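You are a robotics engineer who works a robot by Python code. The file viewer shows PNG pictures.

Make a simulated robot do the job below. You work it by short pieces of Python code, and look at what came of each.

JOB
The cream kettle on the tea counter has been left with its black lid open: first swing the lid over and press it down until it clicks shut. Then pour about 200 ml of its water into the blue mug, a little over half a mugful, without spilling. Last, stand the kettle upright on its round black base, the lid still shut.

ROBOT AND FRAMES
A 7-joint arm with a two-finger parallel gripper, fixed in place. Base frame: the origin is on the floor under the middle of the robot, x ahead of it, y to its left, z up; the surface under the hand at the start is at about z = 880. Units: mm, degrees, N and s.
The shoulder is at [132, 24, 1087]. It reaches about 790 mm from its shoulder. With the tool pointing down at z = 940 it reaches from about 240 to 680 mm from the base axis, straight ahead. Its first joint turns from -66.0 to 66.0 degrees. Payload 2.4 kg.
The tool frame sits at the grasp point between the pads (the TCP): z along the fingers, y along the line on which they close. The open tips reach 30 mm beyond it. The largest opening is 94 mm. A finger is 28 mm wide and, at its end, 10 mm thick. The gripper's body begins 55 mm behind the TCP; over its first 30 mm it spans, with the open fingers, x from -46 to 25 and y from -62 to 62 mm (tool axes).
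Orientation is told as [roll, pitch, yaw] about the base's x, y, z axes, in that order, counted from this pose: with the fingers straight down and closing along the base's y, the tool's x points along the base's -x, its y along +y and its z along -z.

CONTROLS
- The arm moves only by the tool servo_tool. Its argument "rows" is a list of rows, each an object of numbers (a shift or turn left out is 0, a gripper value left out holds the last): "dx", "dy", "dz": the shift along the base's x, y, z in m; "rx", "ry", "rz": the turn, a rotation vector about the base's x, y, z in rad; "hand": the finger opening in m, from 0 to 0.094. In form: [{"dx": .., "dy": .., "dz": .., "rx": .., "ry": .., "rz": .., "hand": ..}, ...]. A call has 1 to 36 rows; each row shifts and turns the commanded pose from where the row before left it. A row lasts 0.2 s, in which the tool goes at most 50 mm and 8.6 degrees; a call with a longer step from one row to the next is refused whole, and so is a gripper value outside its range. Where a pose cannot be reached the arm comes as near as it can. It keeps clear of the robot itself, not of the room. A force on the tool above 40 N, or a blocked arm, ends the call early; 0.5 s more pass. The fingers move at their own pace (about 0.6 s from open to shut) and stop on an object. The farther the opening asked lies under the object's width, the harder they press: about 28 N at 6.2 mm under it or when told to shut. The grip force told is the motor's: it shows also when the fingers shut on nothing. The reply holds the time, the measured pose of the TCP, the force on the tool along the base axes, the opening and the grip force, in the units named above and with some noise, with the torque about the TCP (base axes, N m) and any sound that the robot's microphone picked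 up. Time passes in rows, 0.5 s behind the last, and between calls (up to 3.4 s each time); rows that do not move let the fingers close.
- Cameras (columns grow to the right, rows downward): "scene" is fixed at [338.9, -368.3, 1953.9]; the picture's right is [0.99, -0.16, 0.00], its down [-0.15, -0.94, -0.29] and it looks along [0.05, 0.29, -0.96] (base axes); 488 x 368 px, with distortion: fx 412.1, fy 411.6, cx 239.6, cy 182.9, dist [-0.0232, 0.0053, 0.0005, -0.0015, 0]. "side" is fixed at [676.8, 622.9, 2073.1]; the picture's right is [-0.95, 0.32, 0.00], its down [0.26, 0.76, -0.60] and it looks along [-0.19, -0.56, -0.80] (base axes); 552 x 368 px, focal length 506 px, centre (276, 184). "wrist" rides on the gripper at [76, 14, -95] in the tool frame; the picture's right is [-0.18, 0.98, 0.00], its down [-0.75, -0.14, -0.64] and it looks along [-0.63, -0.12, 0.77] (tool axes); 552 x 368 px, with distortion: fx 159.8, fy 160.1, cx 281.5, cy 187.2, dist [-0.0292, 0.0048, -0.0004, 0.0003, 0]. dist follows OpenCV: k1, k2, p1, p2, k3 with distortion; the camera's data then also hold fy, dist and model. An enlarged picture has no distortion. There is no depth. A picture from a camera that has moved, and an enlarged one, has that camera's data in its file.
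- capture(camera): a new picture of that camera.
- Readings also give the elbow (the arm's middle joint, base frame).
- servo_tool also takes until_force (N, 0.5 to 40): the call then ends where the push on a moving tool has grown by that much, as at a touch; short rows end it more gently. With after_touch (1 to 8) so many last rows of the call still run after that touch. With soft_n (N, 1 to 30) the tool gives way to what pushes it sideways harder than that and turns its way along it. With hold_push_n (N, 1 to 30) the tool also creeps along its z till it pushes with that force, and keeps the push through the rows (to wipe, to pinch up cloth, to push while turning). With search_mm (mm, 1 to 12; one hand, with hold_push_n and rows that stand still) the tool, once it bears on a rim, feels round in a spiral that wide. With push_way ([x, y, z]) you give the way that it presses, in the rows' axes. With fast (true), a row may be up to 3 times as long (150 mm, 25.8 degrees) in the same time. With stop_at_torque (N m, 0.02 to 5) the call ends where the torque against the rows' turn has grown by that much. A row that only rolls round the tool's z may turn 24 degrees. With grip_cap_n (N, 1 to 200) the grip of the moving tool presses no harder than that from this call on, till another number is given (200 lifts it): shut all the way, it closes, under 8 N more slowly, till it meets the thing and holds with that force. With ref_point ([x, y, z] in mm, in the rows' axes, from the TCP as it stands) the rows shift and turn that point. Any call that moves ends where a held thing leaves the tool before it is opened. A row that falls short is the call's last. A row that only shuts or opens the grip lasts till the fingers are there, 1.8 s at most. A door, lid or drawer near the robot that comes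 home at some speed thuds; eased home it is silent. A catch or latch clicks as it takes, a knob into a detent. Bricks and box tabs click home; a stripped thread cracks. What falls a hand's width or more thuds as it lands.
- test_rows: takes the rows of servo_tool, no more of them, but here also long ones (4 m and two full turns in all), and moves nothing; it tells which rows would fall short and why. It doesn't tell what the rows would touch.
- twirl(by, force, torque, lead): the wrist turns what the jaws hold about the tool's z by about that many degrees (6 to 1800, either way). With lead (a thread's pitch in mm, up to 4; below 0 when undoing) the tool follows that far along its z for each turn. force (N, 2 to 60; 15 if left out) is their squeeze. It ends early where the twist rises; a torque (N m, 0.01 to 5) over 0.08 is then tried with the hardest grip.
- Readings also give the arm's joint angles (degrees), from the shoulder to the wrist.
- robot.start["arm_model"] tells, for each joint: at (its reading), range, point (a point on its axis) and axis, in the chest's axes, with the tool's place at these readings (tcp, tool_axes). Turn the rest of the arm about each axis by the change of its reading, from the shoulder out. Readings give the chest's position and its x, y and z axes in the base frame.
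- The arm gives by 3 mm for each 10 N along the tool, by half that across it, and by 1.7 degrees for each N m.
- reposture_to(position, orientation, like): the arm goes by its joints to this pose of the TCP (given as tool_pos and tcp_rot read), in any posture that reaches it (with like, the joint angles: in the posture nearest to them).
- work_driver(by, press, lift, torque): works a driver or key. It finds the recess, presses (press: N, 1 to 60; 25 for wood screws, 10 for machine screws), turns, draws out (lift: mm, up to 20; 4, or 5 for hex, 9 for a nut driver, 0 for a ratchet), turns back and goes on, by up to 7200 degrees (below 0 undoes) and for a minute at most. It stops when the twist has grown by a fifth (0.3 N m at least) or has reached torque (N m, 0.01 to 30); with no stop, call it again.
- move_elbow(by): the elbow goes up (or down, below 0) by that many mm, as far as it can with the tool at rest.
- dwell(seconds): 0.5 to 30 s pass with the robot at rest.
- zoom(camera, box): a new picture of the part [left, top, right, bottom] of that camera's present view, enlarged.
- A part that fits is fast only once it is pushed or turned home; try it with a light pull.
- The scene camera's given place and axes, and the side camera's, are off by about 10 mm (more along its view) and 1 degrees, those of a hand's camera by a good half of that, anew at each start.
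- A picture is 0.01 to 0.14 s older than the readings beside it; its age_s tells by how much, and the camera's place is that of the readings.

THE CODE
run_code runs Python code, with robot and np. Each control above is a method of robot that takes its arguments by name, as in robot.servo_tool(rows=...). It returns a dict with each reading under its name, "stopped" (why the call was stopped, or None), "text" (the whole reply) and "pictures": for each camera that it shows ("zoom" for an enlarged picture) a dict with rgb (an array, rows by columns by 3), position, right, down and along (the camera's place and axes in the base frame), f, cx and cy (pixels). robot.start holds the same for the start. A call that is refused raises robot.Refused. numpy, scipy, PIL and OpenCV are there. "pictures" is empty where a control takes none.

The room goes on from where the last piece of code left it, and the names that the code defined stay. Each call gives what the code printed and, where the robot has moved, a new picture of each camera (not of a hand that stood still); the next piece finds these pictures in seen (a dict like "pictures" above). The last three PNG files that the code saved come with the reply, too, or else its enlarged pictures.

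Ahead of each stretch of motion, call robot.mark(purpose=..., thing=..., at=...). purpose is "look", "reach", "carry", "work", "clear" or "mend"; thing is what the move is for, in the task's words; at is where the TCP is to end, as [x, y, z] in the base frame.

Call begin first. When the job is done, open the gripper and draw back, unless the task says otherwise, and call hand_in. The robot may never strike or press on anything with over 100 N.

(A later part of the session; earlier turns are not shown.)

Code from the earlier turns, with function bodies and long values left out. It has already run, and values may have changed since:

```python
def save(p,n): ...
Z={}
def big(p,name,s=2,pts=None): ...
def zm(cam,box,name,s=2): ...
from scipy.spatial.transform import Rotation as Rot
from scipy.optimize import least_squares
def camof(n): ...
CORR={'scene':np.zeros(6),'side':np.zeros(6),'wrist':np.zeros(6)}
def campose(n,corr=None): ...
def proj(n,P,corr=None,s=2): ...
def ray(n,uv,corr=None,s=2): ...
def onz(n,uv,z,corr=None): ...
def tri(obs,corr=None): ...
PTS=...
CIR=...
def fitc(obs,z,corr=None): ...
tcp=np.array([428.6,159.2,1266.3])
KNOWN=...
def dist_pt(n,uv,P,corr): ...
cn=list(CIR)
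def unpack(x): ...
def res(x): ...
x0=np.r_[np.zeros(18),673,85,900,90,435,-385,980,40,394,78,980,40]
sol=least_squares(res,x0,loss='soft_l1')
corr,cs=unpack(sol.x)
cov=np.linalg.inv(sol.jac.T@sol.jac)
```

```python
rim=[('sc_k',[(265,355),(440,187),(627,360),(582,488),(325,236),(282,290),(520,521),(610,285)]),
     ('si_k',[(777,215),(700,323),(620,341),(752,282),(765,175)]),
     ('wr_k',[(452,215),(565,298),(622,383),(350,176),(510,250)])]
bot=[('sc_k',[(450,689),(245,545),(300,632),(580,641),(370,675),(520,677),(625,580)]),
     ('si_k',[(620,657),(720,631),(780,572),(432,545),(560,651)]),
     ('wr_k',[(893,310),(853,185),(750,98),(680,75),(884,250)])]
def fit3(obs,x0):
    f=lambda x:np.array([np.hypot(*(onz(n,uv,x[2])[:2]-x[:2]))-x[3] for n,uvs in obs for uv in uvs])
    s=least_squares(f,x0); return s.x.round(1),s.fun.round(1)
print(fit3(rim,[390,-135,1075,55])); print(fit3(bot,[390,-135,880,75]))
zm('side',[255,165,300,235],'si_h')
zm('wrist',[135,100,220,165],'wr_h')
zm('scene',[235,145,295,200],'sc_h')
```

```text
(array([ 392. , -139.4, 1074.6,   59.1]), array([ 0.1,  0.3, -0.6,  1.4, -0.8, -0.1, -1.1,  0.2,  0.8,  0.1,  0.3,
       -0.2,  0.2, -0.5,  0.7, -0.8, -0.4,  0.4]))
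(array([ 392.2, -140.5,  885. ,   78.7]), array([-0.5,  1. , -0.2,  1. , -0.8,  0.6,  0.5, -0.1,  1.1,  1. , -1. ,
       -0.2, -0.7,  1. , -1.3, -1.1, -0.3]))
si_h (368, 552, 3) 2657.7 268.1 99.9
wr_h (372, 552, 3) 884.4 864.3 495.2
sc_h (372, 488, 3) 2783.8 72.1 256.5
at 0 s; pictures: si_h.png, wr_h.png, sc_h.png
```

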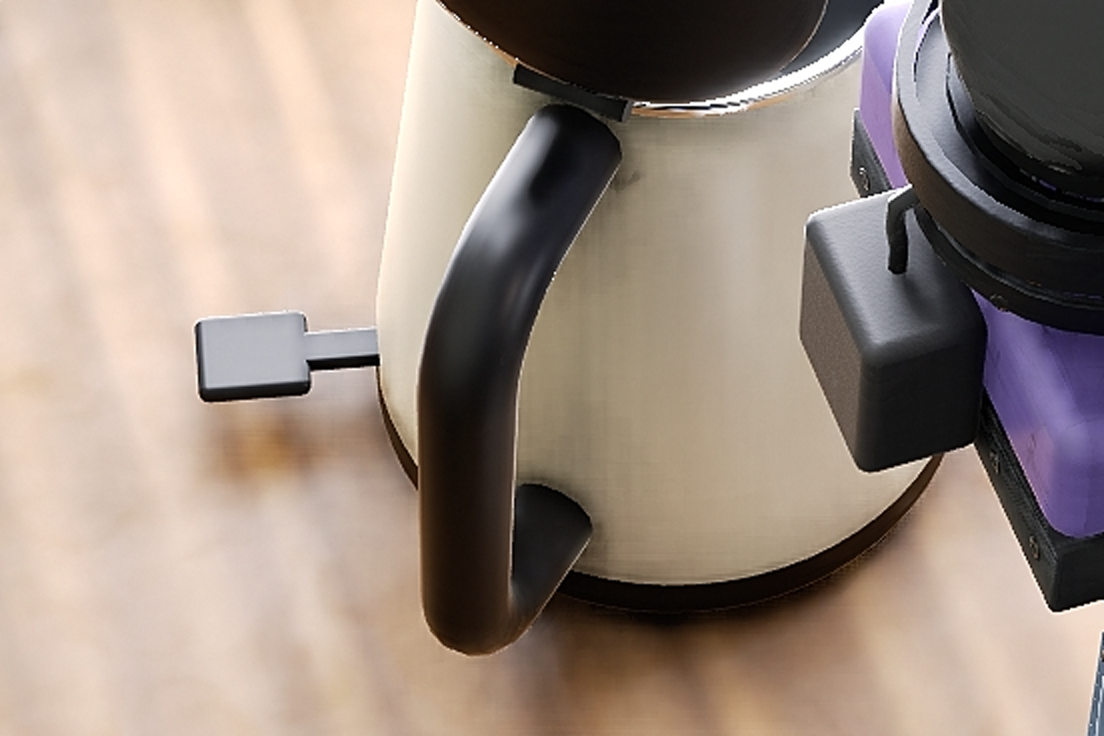

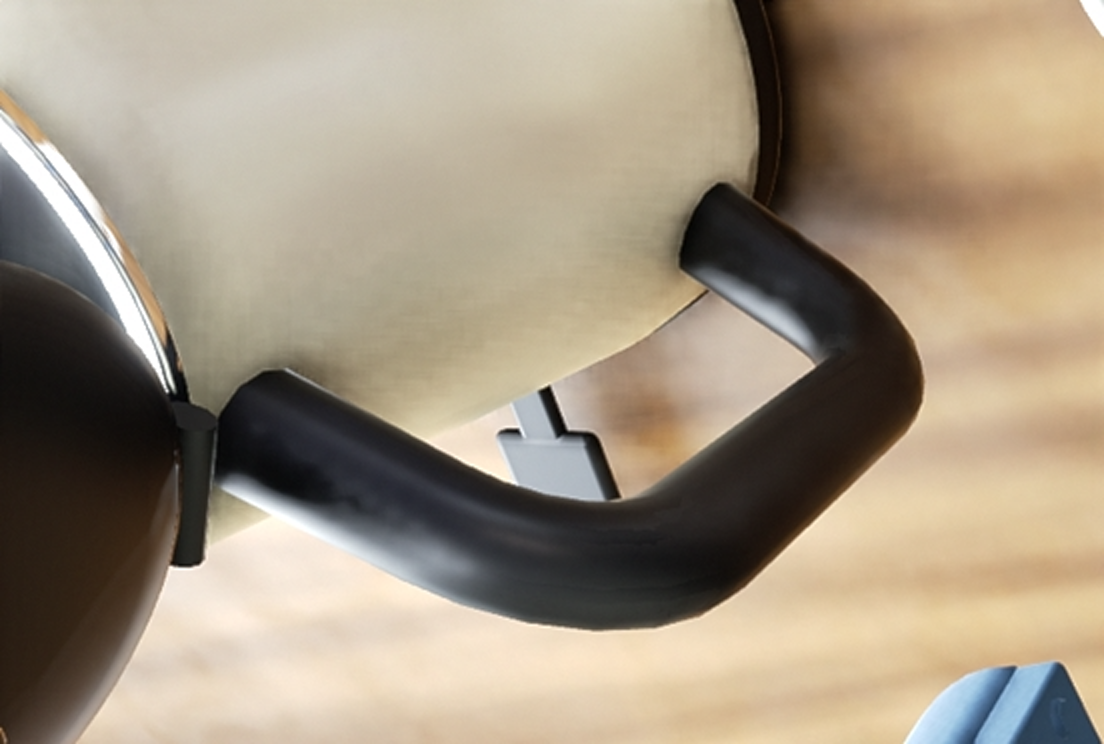

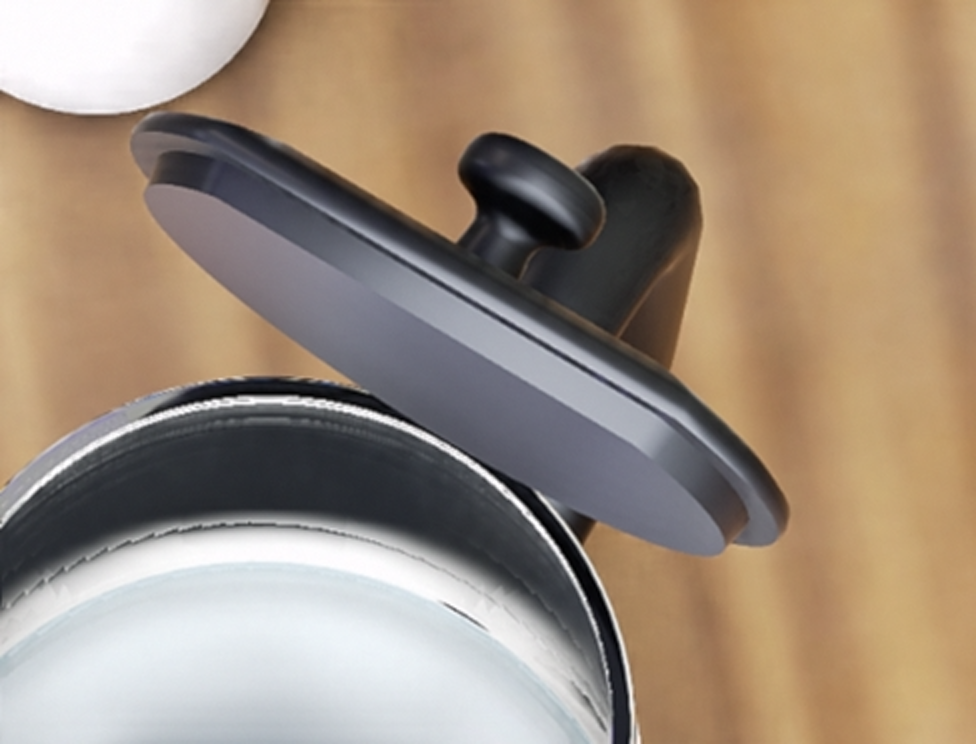

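```python
hA=tri([('si_h',(517,75)),('wr_h',(186,560))]); hB=tri([('si_h',(627,110)),('wr_h',(195,416))]); print(hA,hB)
KC=np.array([392.1,-139.8,880.])
def kframe(phi):
    a=np.radians(phi); return np.array([[np.cos(a),np.sin(a),0],[-np.sin(a),np.cos(a),0],[0,0,1]]).T
def onplane(n,uv,phi,off=0):
    K=kframe(phi); o,d=ray(n,uv); t=(off-(o-KC)@K[:,1])/(d@K[:,1]); return (o+t*d-KC)@K
for phi in (45,46,47,48):
    print(phi)
    print(' si',[onplane('si_h',uv,phi)[[0,2]].round(0).tolist() for uv in [(577,135),(527,220),(488,300),(468,400),(467,450),(467,550),(468,610),(530,570),(552,520)]])
    print(' wr',[onplane('wr_h',uv,phi)[[0,2]].round(0).tolist() for uv in [(255,430),(330,468),(450,530),(600,565),(690,545),(770,480),(830,425),(868,370),(815,305),(705,225)]])
# tube fit
sil=[('si_h',[(510,152),(470,215),(435,300),(419,400),(419,450),(421,550),(424,610),(440,643),(470,656),(510,643),(555,590),(580,553),(600,197),(565,255),(541,300),(520,370),(516,450),(513,550)]),
     ('wr_h',[(300,531),(380,571),(450,603),(530,623),(600,630),(670,623),(720,600),(800,523),(880,447),(912,415),(923,380),(905,325),(850,270),(780,218),(350,402),(450,457),(510,483),(560,497),(620,500),(700,452),(760,405),(800,374),(750,317),(710,290)]),
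     ('sc_h',[(620,145),(660,150),(690,175),(702,215),(688,290),(675,345)])]
from scipy.interpolate import splprep,splev
def hcurve(x):
    phi,r1,z1,r2,z2,zt,zb,R1,R2,a,b=x
    P=[np.array([58,zt]),np.array([r1,z1]),np.array([r2,z2]),np.array([72,zb])]
    out=[P[0]]
    for i,Rr in ((1,R1),(2,R2)):
        u=(P[i-1]-P[i]);u/=np.linalg.norm(u); v=(P[i+1]-P[i]);v/=np.linalg.norm(v)
        A=P[i]+u*Rr;B=P[i]+v*Rr
        out+=list(np.linspace(out[-1],A,60)[1:])
        out+=[(1-t)**2*A+2*t*(1-t)*P[i]+t*t*B for t in np.linspace(0,1,60)[1:]]
    out+=list(np.linspace(out[-1],P[3],40)[1:])
    return np.array(out)
RS=[ray(n,uv) for n,uvs in sil for uv in uvs]
def hres(x):
    C=hcurve(x); K=kframe(x[0]); a,b=x[-2:]; S=np.array([1/a,1/b,1/a]); C3=np.c_[C[:,0],0*C[:,0],C[:,1]]*S; r=[]
    for o,d in RS:
        oo=((o-KC)@K)*S; dd=(d@K)*S; dd/=np.linalg.norm(dd); v=C3-oo
        r.append((np.linalg.norm(v-np.outer(v@dd,dd),axis=1).min()-1)*10)
    return np.array(r)
s=least_squares(hres,[46.5,125,170,125,45,178,40,35,15,9,11]); HX=s.x; print(s.x.round(1),s.fun.round(1))
K=kframe(HX[0])
for k in ('knob','lidA','lidB','spout','sw1','sw2'): print(k,((tri(PTS[k])[0]-KC)@K).round(1))
print(((hA[0]-KC)@K).round(1),((hB[0]-KC)@K).round(1))
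print(hcurve(HX)[::12].round(0).tolist())
```

```text
(array([ 445.27249289, -102.65519553, 1081.00652327]), array([-0.20700927, -0.41304385,  0.34985927,  0.20700927,  0.41304385,
       -0.34985927])) (array([ 424.13235429,  -85.70670867, 1079.0214261 ]), array([-0.03805605, -0.08407294,  0.0695458 ,  0.03805605,  0.08407294,
       -0.0695458 ]))
45
 si [[55.0, 173.0], [82.0, 172.0], [102.0, 165.0], [114.0, 139.0], [115.0, 119.0], [116.0, 77.0], [117.0, 49.0], [83.0, 19.0], [70.0, 25.0]]
 wr [[59.0, 177.0], [70.0, 177.0], [90.0, 178.0], [111.0, 168.0], [120.0, 150.0], [122.0, 117.0], [123.0, 86.0], [121.0, 56.0], [103.0, 42.0], [74.0, 34.0]]
46
 si [[58.0, 176.0], [85.0, 176.0], [106.0, 171.0], [117.0, 145.0], [119.0, 125.0], [120.0, 83.0], [121.0, 56.0], [86.0, 25.0], [73.0, 30.0]]
 wr [[59.0, 178.0], [71.0, 179.0], [91.0, 180.0], [112.0, 171.0], [120.0, 153.0], [123.0, 120.0], [124.0, 89.0], [121.0, 60.0], [103.0, 45.0], [75.0, 36.0]]
47
 si [[60.0, 180.0], [88.0, 181.0], [110.0, 177.0], [122.0, 152.0], [123.0, 133.0], [125.0, 91.0], [125.0, 64.0], [89.0, 30.0], [75.0, 34.0]]
 wr [[60.0, 179.0], [72.0, 180.0], [92.0, 182.0], [113.0, 173.0], [121.0, 156.0], [123.0, 123.0], [124.0, 93.0], [122.0, 64.0], [104.0, 48.0], [75.0, 39.0]]
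48
 si [[62.0, 183.0], [91.0, 186.0], [114.0, 183.0], [126.0, 159.0], [127.0, 140.0], [129.0, 99.0], [130.0, 72.0], [92.0, 36.0], [78.0, 40.0]]
 wr [[60.0, 181.0], [73.0, 182.0], [93.0, 184.0], [113.0, 176.0], [122.0, 158.0], [124.0, 126.0], [125.0, 96.0], [123.0, 67.0], [105.0, 51.0], [76.0, 41.0]]
[ 47.1 120.1 186.1 125.1  54.5 178.9  34.6  37.4  17.6  10.8  11.7] [-0.1  0.3  0.1  0.1  0.2  0.1  0.   0.6  0.3 -0.4 -0.2 -0.5  0.3  0.2
 -0.3 -0.4 -0.4 -7.3  0.5  0.3  0.5  0.1 -0.   0.3  0.1 -0.6 -0.3 -0.1
 -0.5 -0.9 -0.5 -0.8  0.4  0.3  0.4  0.4  0.3  0.  -0.3 -0.5  0.9  1.5
 -0.3  0.   0.1 -0.  -0.1 -0.3]
knob [ 73.1  -0.4 276.5]
lidA [ 47.9 -39.3 302.5]
lidB [ 43.9  39.5 299.2]
spout [-78.8   2.3 196.4]
sw1 [  71.5 -103.1   26. ]
sw2 [  51.9 -114.4   26.1]
[ 63.4 -13.6 201. ] [ 61.4  13.4 199. ]
[[58.0, 179.0], [63.0, 180.0], [68.0, 180.0], [73.0, 181.0], [78.0, 181.0], [84.0, 182.0], [98.0, 182.0], [108.0, 178.0], [116.0, 171.0], [120.0, 160.0], [122.0, 146.0], [122.0, 131.0], [123.0, 115.0], [123.0, 99.0], [124.0, 84.0], [124.0, 70.0], [124.0, 64.0], [121.0, 58.0], [118.0, 54.0], [113.0, 50.0], [105.0, 47.0], [94.0, 43.0], [82.0, 38.0]]
at 0 s; pictures: none, as the robot has not moved
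```

```python
zm('wrist',[140,140,260,260],'wr_f1')
zm('wrist',[320,120,460,250],'wr_f2')
zm('scene',[215,168,290,250],'sc_w')
K=kframe(47.0)
def oncone(n,uv,r0=76,k=0.1):
    o,d=ray(n,uv); out=[]
    zs=np.arange(1080,880,-0.25); P=o+np.outer((zs-o[2])/d[2],d); e=np.hypot(P[:,0]-KC[0],P[:,1]-KC[1])-(r0-k*(zs-880))
    return [zs[i]-880 for i in range(len(zs)-1) if e[i]*e[i+1]<0]
for uv in [(440,240),(440,262),(440,280),(440,292)]: print(uv,oncone('sc_k',uv))
```

```text
wr_f1 (372, 552, 3) 484.4 528.7 145.8
wr_f2 (372, 552, 3) 443.9 -33.8 192.1
sc_w (372, 488, 3) 1866.3 185.4 67.7
(440, 240) [np.float64(124.25)]
(440, 262) [np.float64(84.5)]
(440, 280) [np.float64(49.5)]
(440, 292) [np.float64(24.75)]
at 0 s; pictures: wr_f1.png, wr_f2.png, sc_w.png
```

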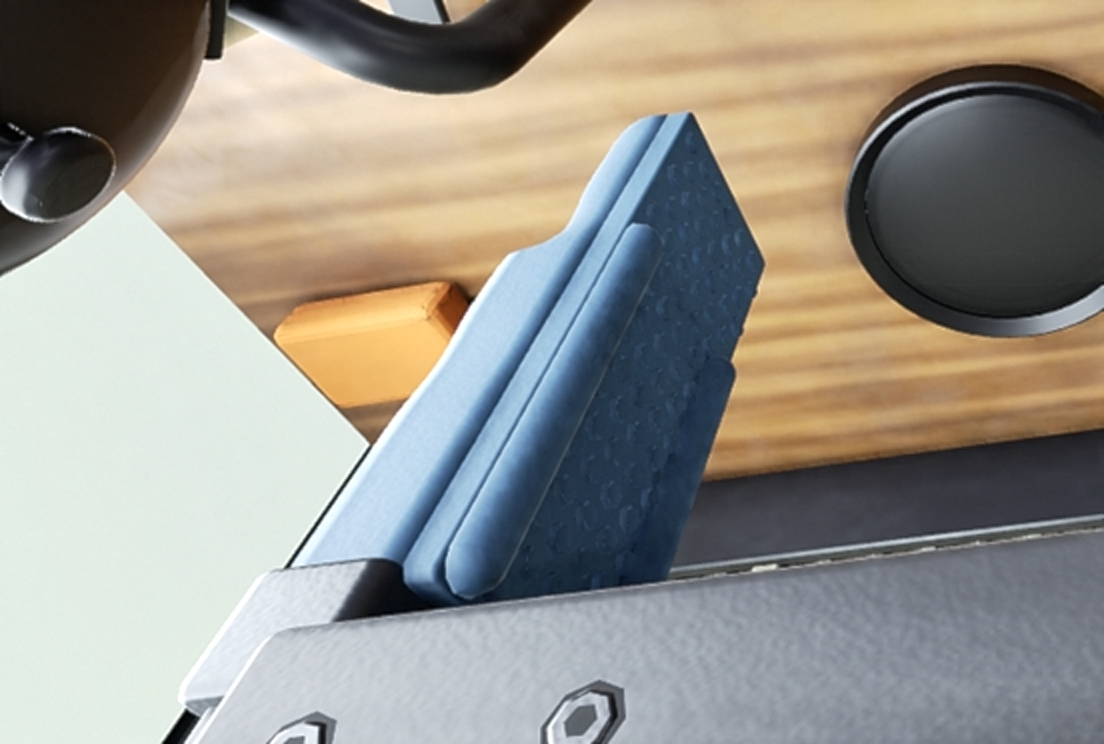

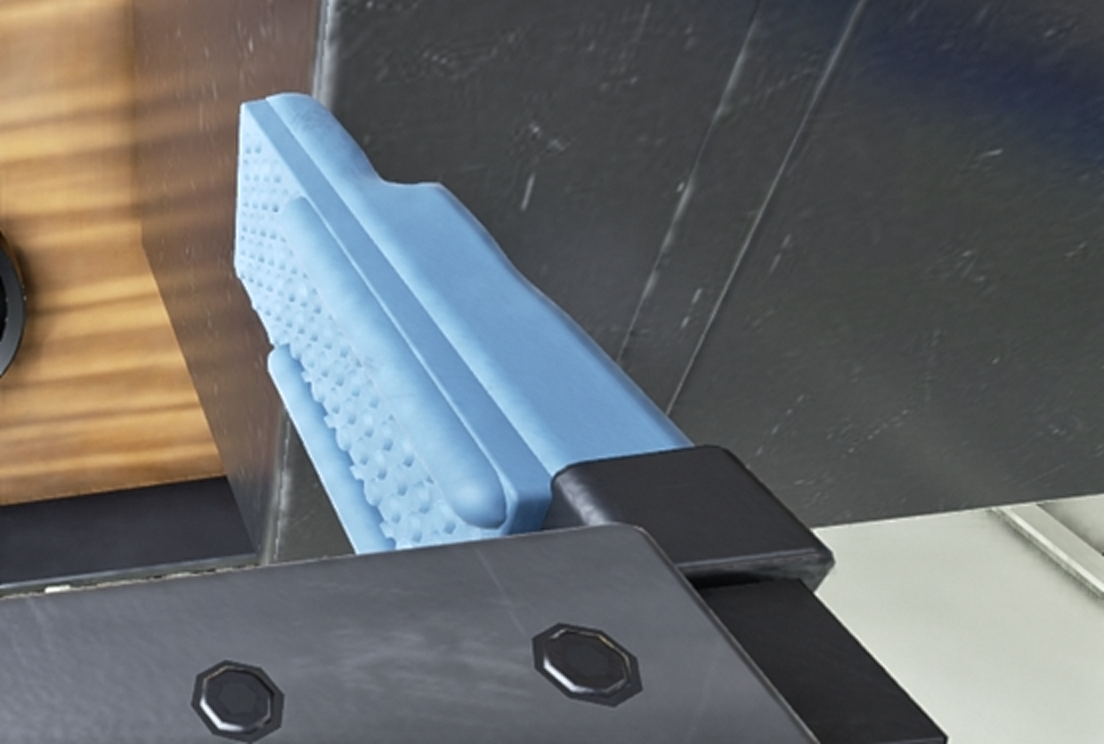

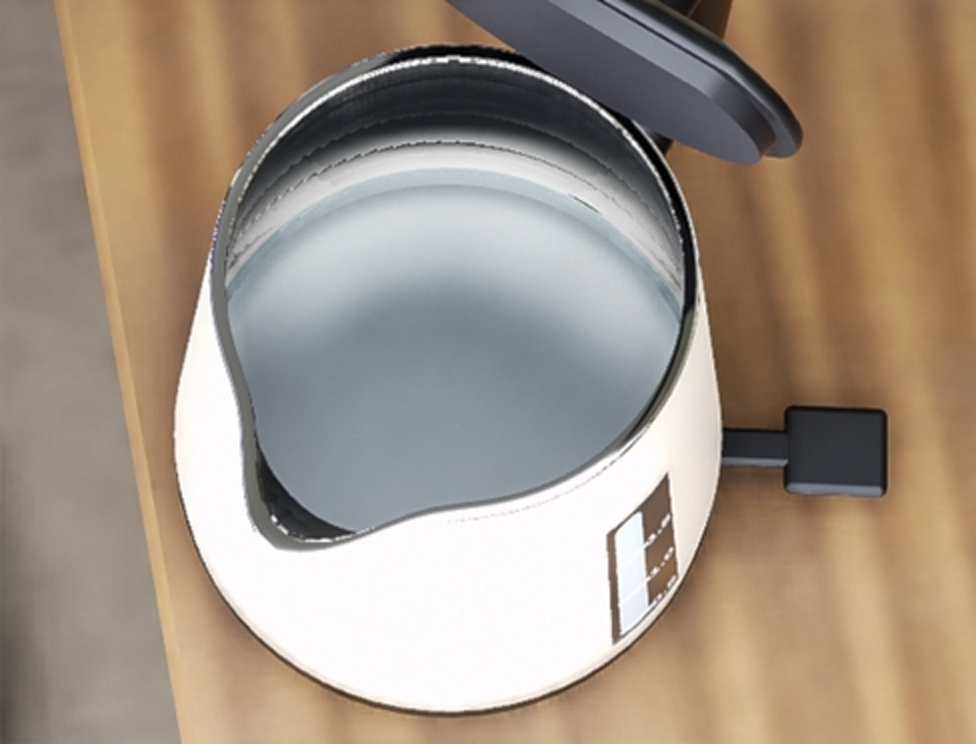

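```python
print('base floor',fit3([('sc_b',[(450,149),(722,385),(204,350),(480,620),(270,215),(640,213),(660,548),(275,535)]),('si_b',[(520,130),(243,400),(771,350),(490,625),(320,212),(700,195),(310,560)])],[676,86,895,80]))
print('mug floor',fit3([('sc_m',[(630,276),(764,410),(635,553),(725,318),(728,510),(570,286),(575,538)]),('si_m',[(395,380)])],[437,-380,886,35]))
for z in (884,888,892): print(z,fitc([('sc_m',[(630,276),(764,410),(635,553),(725,318),(728,510),(570,286),(575,538)])],z))
print('wall foot',[onz('sc_all',uv,0).round() for uv in [(400,715),(600,681),(740,650)]], [onz('si_all',uv,0).round() for uv in [(700,432),(790,405)]])
print('box',[onz('sc_all',uv,915).round() for uv in [(722,488),(775,480),(745,574),(800,565)]])
print('back edge',[onz('sc_all',uv,880).round() for uv in [(915,575),(725,10)]])
print('cupboard',[onz('si_all',(290,635),z).round() for z in (1300,1400,1500)])
zm('side',[320,150,410,215],'si_c')
print(proj('si_c',[[352.7,174.3,1360.3]]))
R0=np.diag([-1.,1,-1])
def Rz(a): return Rot.from_euler('z',a,degrees=True).as_matrix()
def Ry(a): return Rot.from_euler('y',a,degrees=True).as_matrix()
def Rof(r): return Rot.from_euler('xyz',r['tcp_rot'],degrees=True).as_matrix()   # turn counted from the home pose
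def rows_from(poses,p0,R0_,hands=None):
    rows=[];p=np.array(p0,float);R=R0_
    for i,(q,Q) in enumerate(poses):
        d=(q-p)/1000; w=Rot.from_matrix(Q@R.T).as_rotvec()
        row=dict(dx=float(d[0]),dy=float(d[1]),dz=float(d[2]),rx=float(w[0]),ry=float(w[1]),rz=float(w[2]))
        if hands is not None and hands[i] is not None: row['hand']=float(hands[i])
        rows.append(row);p=q;R=Q
    return rows
def kp(r,z,t=0): return KC+K@np.array([r,t,z])
G=np.array([121,0,142.]); LIP=np.array([-79,0,196.])
def kpose(lip,yaw,tilt):
    R=Rz(yaw)@Ry(-tilt); return np.array(lip)+R@(G-LIP),R
MUG=np.array([437.7,-379.6,975.5]); BASE=np.array([676.3,85.8,895.])
plan=[(kp(90,318),Rz(47)),(kp(-11,235),Rz(47)),(kp(121,265),Rz(47)),(kp(121,142),Rz(47)),(kp(121,190),Rz(47)),
 kpose(MUG+[70,40,130],15,20),kpose(MUG+[20,0,60],0,50),kpose(MUG+[10,0,20],0,65),kpose(MUG+[10,0,20],0,88),kpose(MUG+[20,0,60],0,50),kpose(MUG+[90,60,140],-10,20),
 (BASE+Rz(-100)@G+[0,0,50],Rz(-100)),(BASE+Rz(-100)@G,Rz(-100)),(BASE+Rz(-100)@G+[0,0,120],Rz(-100))]
print(robot.test_rows(rows=rows_from(plan,tcp,np.eye(3)))['text'])
```

```text
base floor (array([676.8,  85.7, 896. ,  78.8]), array([-0.9, -0.3, -0.2,  0.3, -0.3,  1.7,  0. , -0.1, -0.6, -0.8,  0.8,
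       -0.2,  0.3,  0.1,  0.1]))
mug floor (array([ 437. , -379.7,  899.7,   33.5]), array([-0.4,  0.2,  0.1,  0.1, -0.2,  0.3, -0. , -0. ]))
884 [('sc_m', array([ 438.5, -379.9]), np.float64(34.0))]
888 [('sc_m', array([ 438.1, -379.8]), np.float64(33.8))]
892 [('sc_m', array([ 437.7, -379.8]), np.float64(33.7))]
wall foot [array([ 114., -528.,    0.]), array([ 566., -540.,    0.]), array([ 891., -534.,    0.])] [array([ -68., -522.,    0.]), array([-308., -523.,    0.])]
box [array([ 662., -264.,  915.]), array([ 731., -266.,  915.]), array([ 661., -371.,  915.]), array([ 731., -373.,  915.])]
back edge [array([ 884., -412.,  880.]), array([883., 474., 880.])]
cupboard [array([ 778.,  265., 1300.]), array([ 764.,  311., 1400.]), array([ 750.,  357., 1500.])]
si_c (368, 552, 3) 2862.1 -227.9 192.5
[[657.05962126 343.38857899]]
would fall short: row 6, 7, 11, 12, 14 (row 6: the arm is stretched; short by 59.0 mm and 6.0 degrees; no clear posture reaches the last pose from here; it does with the tool turned by [9.0, -12.0, 0.0] degrees about the base axes)
at 0 s; pictures: scene, wrist, side, si_c.png
```

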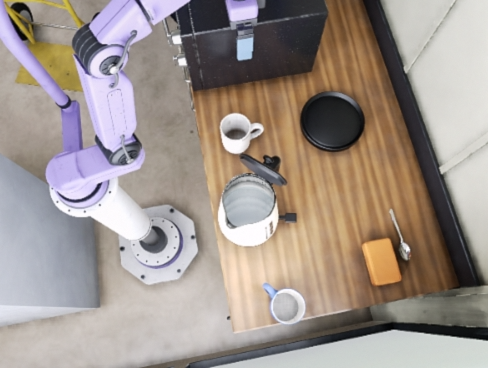

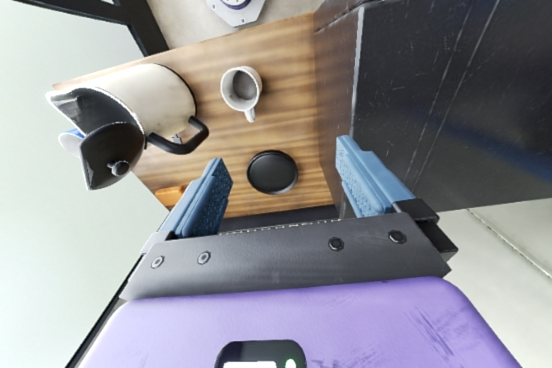

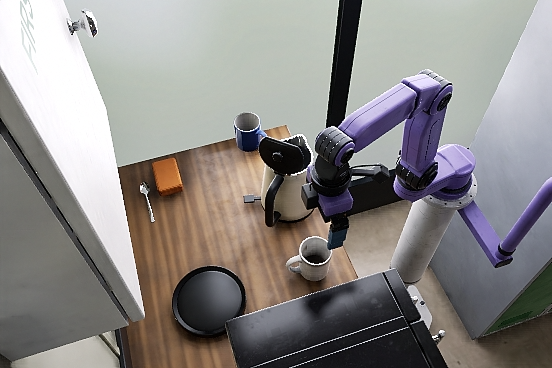

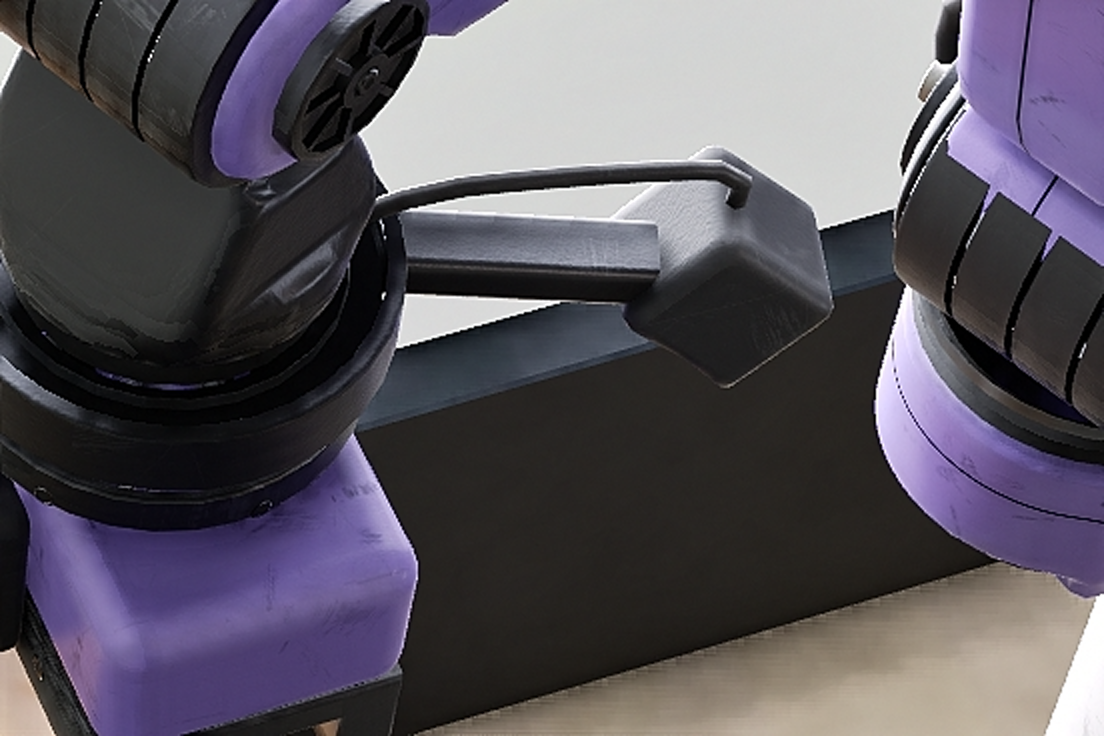

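```python
CMD=dict(p=tcp.copy(),R=np.eye(3))
LOG=[]
def ease(n):
    s=np.arange(1,n+1)/n; return s*s*(3-2*s)
def bez(P,s):
    P=[np.array(p,float) for p in P]
    while len(P)>1: P=[(1-s)*a+s*b for a,b in zip(P,P[1:])]
    return P[0]
def show(r):
    print(r['text'])
def go(poses,hands=None,quiet=False,**kw):
    rows=rows_from(poses,CMD['p'],CMD['R'],hands)
    r=robot.servo_tool(rows=rows,**kw); LOG.append(r)
    if r['stopped']: CMD.update(p=np.array(r['tool_pos']),R=Rof(r))
    else: CMD.update(p=np.array(poses[-1][0],float),R=poses[-1][1])
    if not quiet: show(r); print('cmd',CMD['p'].round(1),Rot.from_matrix(CMD['R']).as_euler('xyz',degrees=True).round(1))
    return r
end=kp(92,318)
robot.mark(purpose='reach',thing='kettle lid',at=end.round(1).tolist())
S=ease(11)
poses=[(bez([tcp,kp(150,325),end],s),Rz(47*min(1,s*1.1))) for s in S]
r=go(poses,hands=[0.044]*len(S))
zm('wrist',[150,20,410,230],'wr_1')
zm('scene',[215,125,315,235],'sc_1')
zm('side',[225,105,325,215],'si_1')
```

```text
t: 2.7
tool_pos: [454.9, -71.8, 1199.0]
tcp_rot: [0.2, -0.1, 47.0]
wrist_force: [0.7, -0.5, 0.7]
ft_torque: [-0.03, 0.0, 0.03]
finger_gap: 44.0
finger_force: 0.0
joint angles: [19.9, -15.2, 6.8, 90.8, 0.2, 82.5, -51.7]
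elbow: [184.5, -51.1, 1404.5]
joints allow a turn about the tool's z of: [240.0, -130.0]
chest position: [-0.6, -0.8, 1118.9]
chest axes: [[1.0, 0.0, 0.0], [0.0, 1.0, 0.0], [0.0, 0.0, 1.0]]
cmd [ 454.8  -72.5 1198. ] [ 0.  0. 47.]
wr_1 (372, 552, 3) 274.2 278.9 297.2
sc_1 (372, 488, 3) 1391.9 157.9 196.0
si_1 (368, 552, 3) 1691.2 279.3 264.3
at 3 s; pictures: scene, wrist, side, wr_1.png, sc_1.png, si_1.png
```

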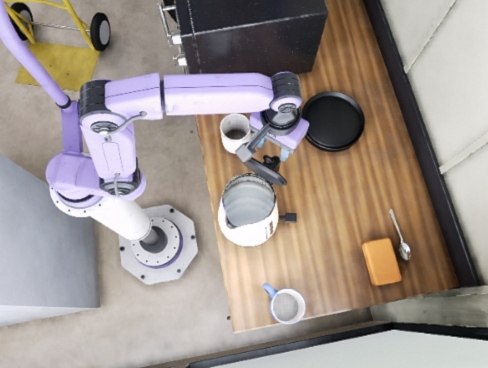

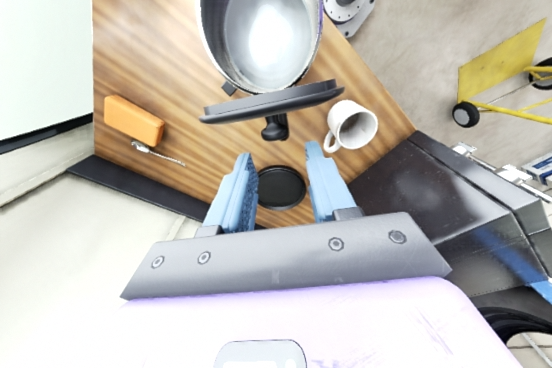

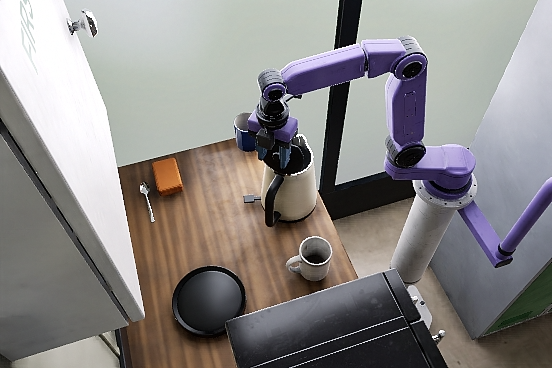

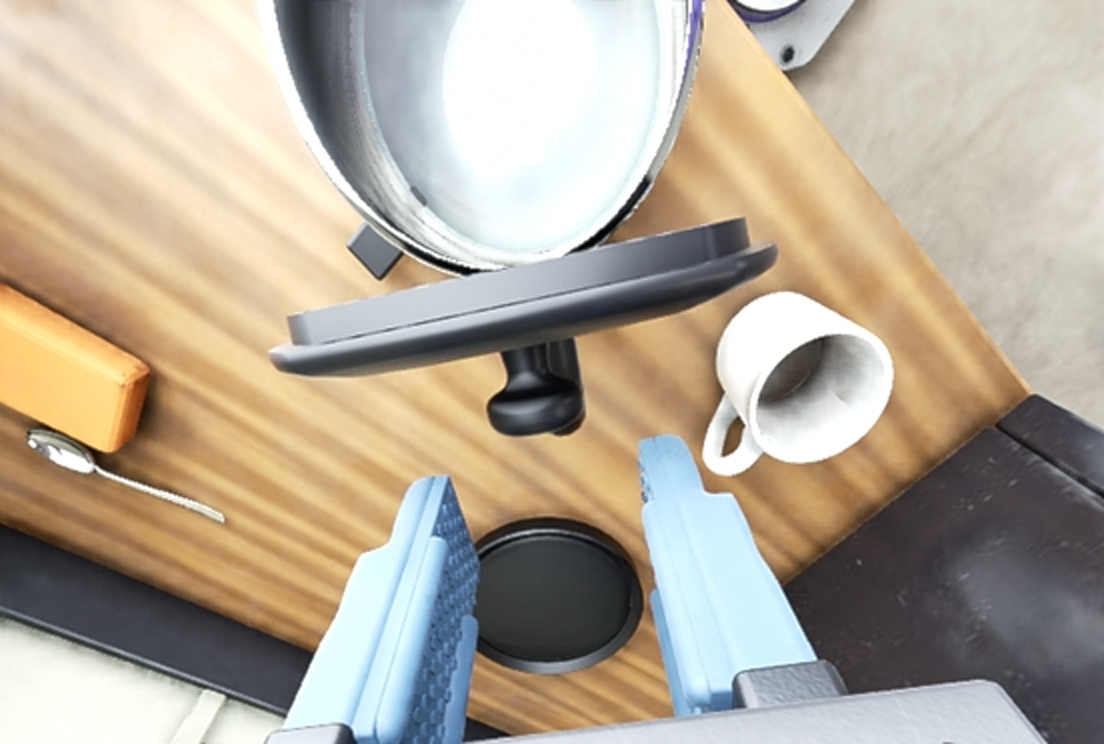

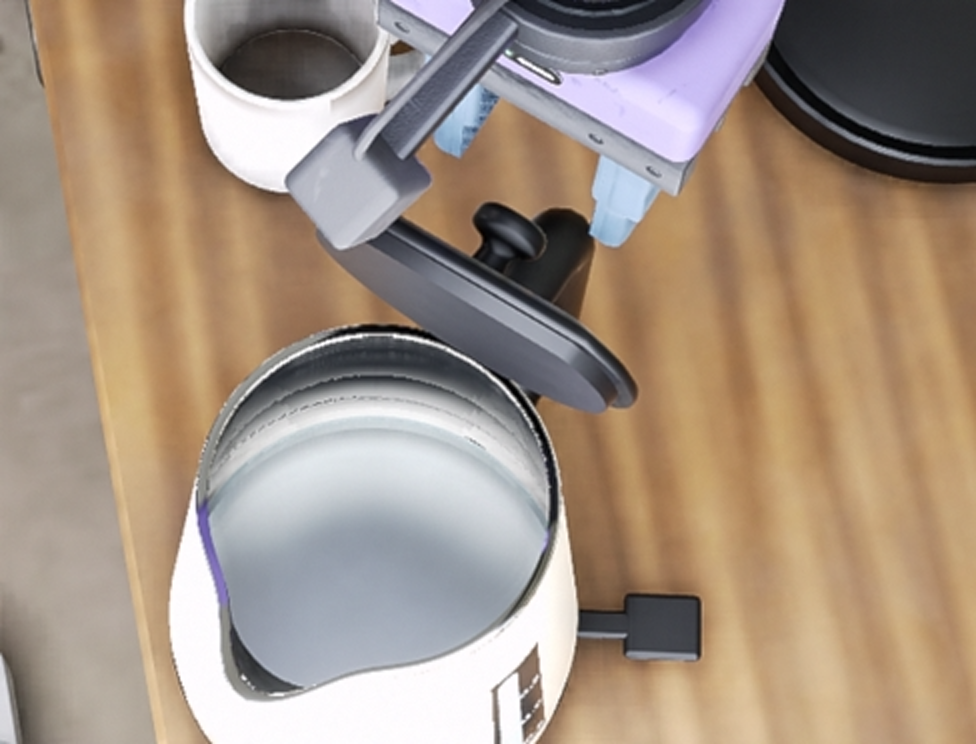

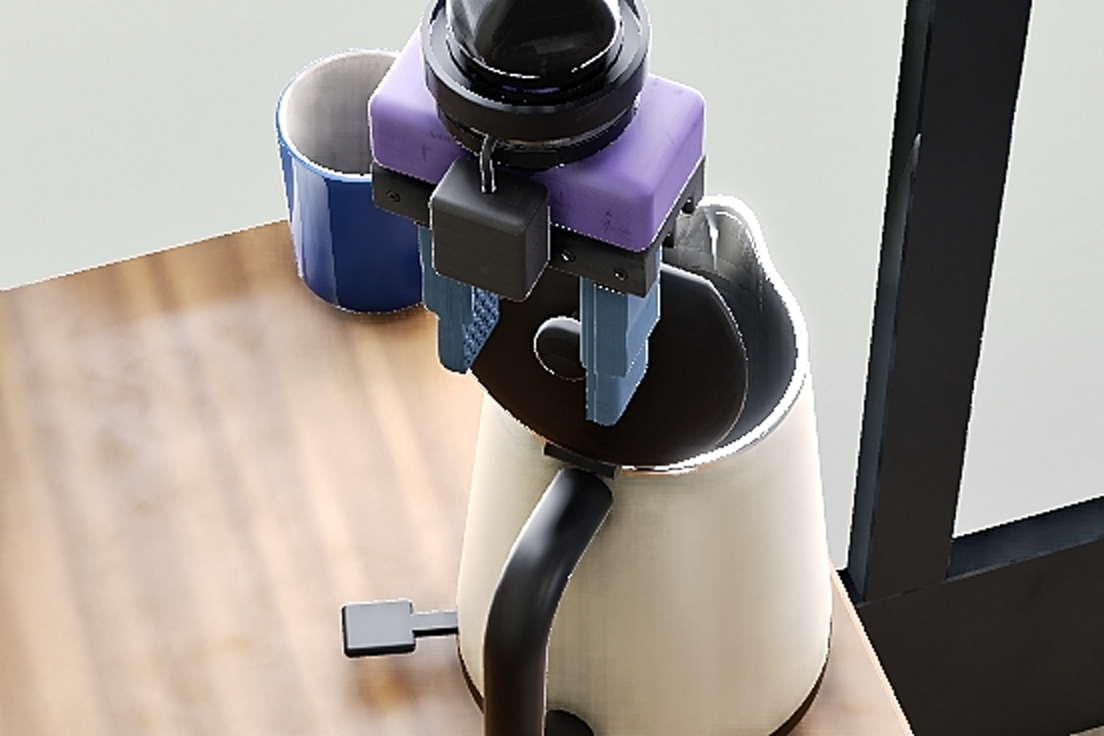

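```python
H=np.array([62.5,199.])
def arc(a,R=86.):
    a=np.radians(a); return kp(H[0]-R*np.cos(a)+14,H[1]+R*np.sin(a)+30)
path=np.array(list(np.linspace(CMD['p'],arc(86),20))+[arc(a) for a in np.linspace(85,18,68)])
def along(path,S):
    L=np.r_[0,np.cumsum(np.linalg.norm(np.diff(path,axis=0),axis=1))]
    return [np.array([np.interp(s*L[-1],L,path[:,i]) for i in range(3)]) for s in S]
robot.mark(purpose='work',thing='kettle lid',at=arc(6).round(1).tolist())
r=go([(p,Rz(47)) for p in along(path,ease(14))])
zm('wrist',[150,0,410,210],'wr_2')
zm('scene',[205,145,305,255],'sc_2')
zm('side',[235,125,325,235],'si_2')
```

```text
t: 5.9
tool_pos: [387.7, -144.0, 1134.0]
tcp_rot: [0.2, -0.1, 47.0]
wrist_force: [0.0, -0.4, -0.4]
ft_torque: [0.01, -0.02, -0.02]
finger_gap: 44.0
finger_force: 0.1
joint angles: [29.8, -13.9, -0.2, 112.5, 0.1, 67.9, -62.9]
elbow: [141.2, -72.7, 1410.9]
joints allow a turn about the tool's z of: [250.0, -120.0]
chest position: [-0.6, -0.8, 1118.9]
chest axes: [[1.0, 0.0, 0.0], [0.0, 1.0, 0.0], [0.0, 0.0, 1.0]]
heard: click
cmd [ 388.5 -143.7 1135.6] [ 0.  0. 47.]
wr_2 (372, 552, 3) 273.1 278.9 332.5
sc_2 (372, 488, 3) 1391.9 191.7 128.2
si_2 (368, 552, 3) 1691.2 262.6 197.4
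at 6 s; pictures: scene, wrist, side, wr_2.png, sc_2.png, si_2.png
```

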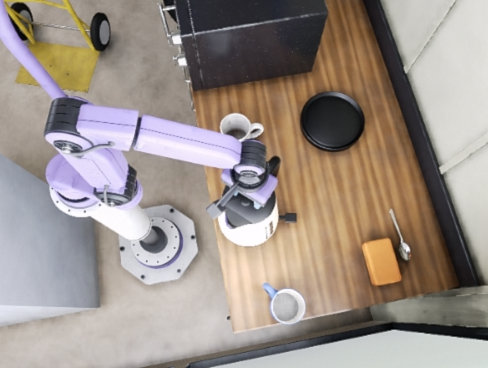

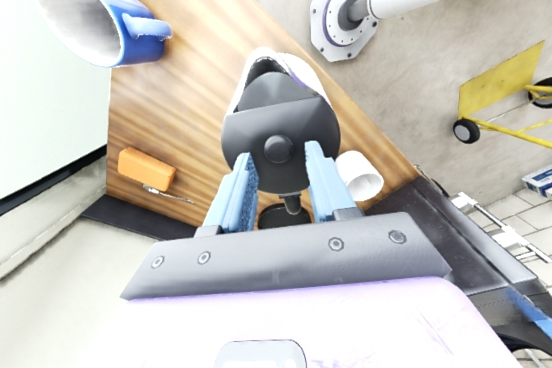

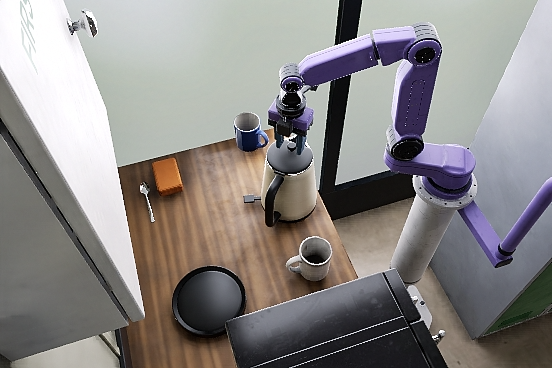

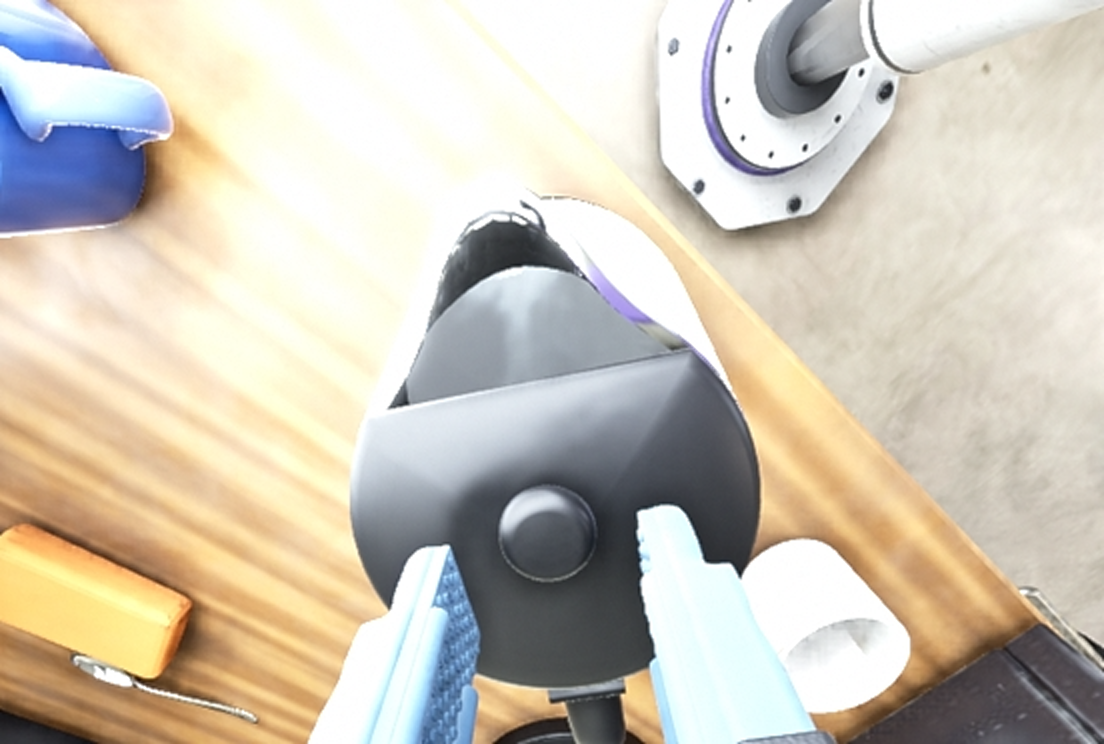

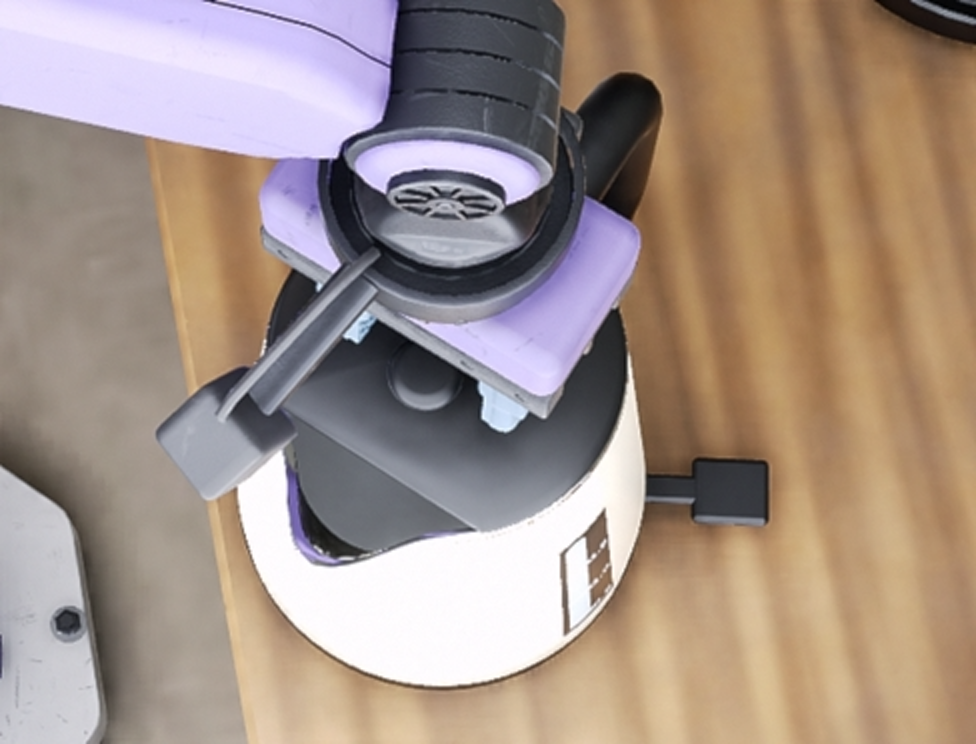

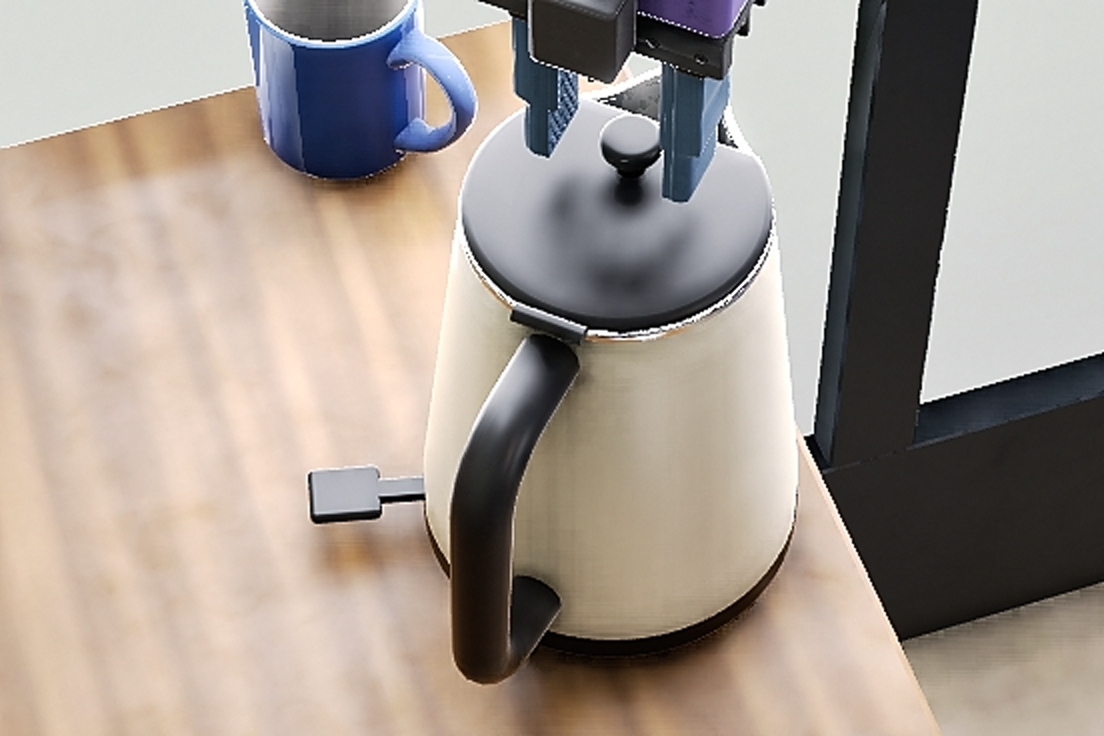

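```python
print('knob',((tri([('sc_2',(424,373)),('si_2',(631,136)),('wr_2',(547,530))])[0]-KC)@K).round(1))
robot.mark(purpose='work',thing='kettle lid',at=kp(-7,233).round(1).tolist())
zs=[251,247,243,240.5,238.5,237,235.5,234,232.5,231,229.5,228,226.5,225,223.5]
r=go([(kp(-7,z),Rz(47)) for z in zs],until_force=12)
print(((np.array(r['tool_pos'])-KC)@K).round(1))
zm('wrist',[150,0,410,210],'wr_3')
zm('scene',[205,145,305,255],'sc_3')
zm('side',[235,125,325,235],'si_3')
```

```text
knob [-15.5  -0.  221.8]
t: 8.7
tool_pos: [387.2, -143.7, 1117.0]
tcp_rot: [0.3, -0.2, 47.0]
wrist_force: [0.3, 0.0, 1.0]
ft_torque: [0.0, 0.01, -0.01]
finger_gap: 44.0
finger_force: 0.0
joint angles: [30.0, -13.9, 0.9, 115.6, 0.2, 63.7, -63.2]
elbow: [145.1, -77.7, 1412.4]
joints allow a turn about the tool's z of: [250.0, -120.0]
chest position: [-0.6, -0.8, 1118.9]
chest axes: [[1.0, 0.0, 0.0], [0.0, 1.0, 0.0], [0.0, 0.0, 1.0]]
stopped in row 12: the force on the tool changed by as much as was asked; the commanded pose now lies on the row's line, as far along as the tool got
cmd [ 387.2 -143.7 1117. ] [ 0.3 -0.2 47. ]
[ -6.2   0.9 237. ]
wr_3 (372, 552, 3) 273.1 278.9 332.5
sc_3 (372, 488, 3) 1391.9 191.7 128.2
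si_3 (368, 552, 3) 1691.2 262.6 197.4
at 9 s; pictures: scene, wrist, side, wr_3.png, sc_3.png, si_3.png
```

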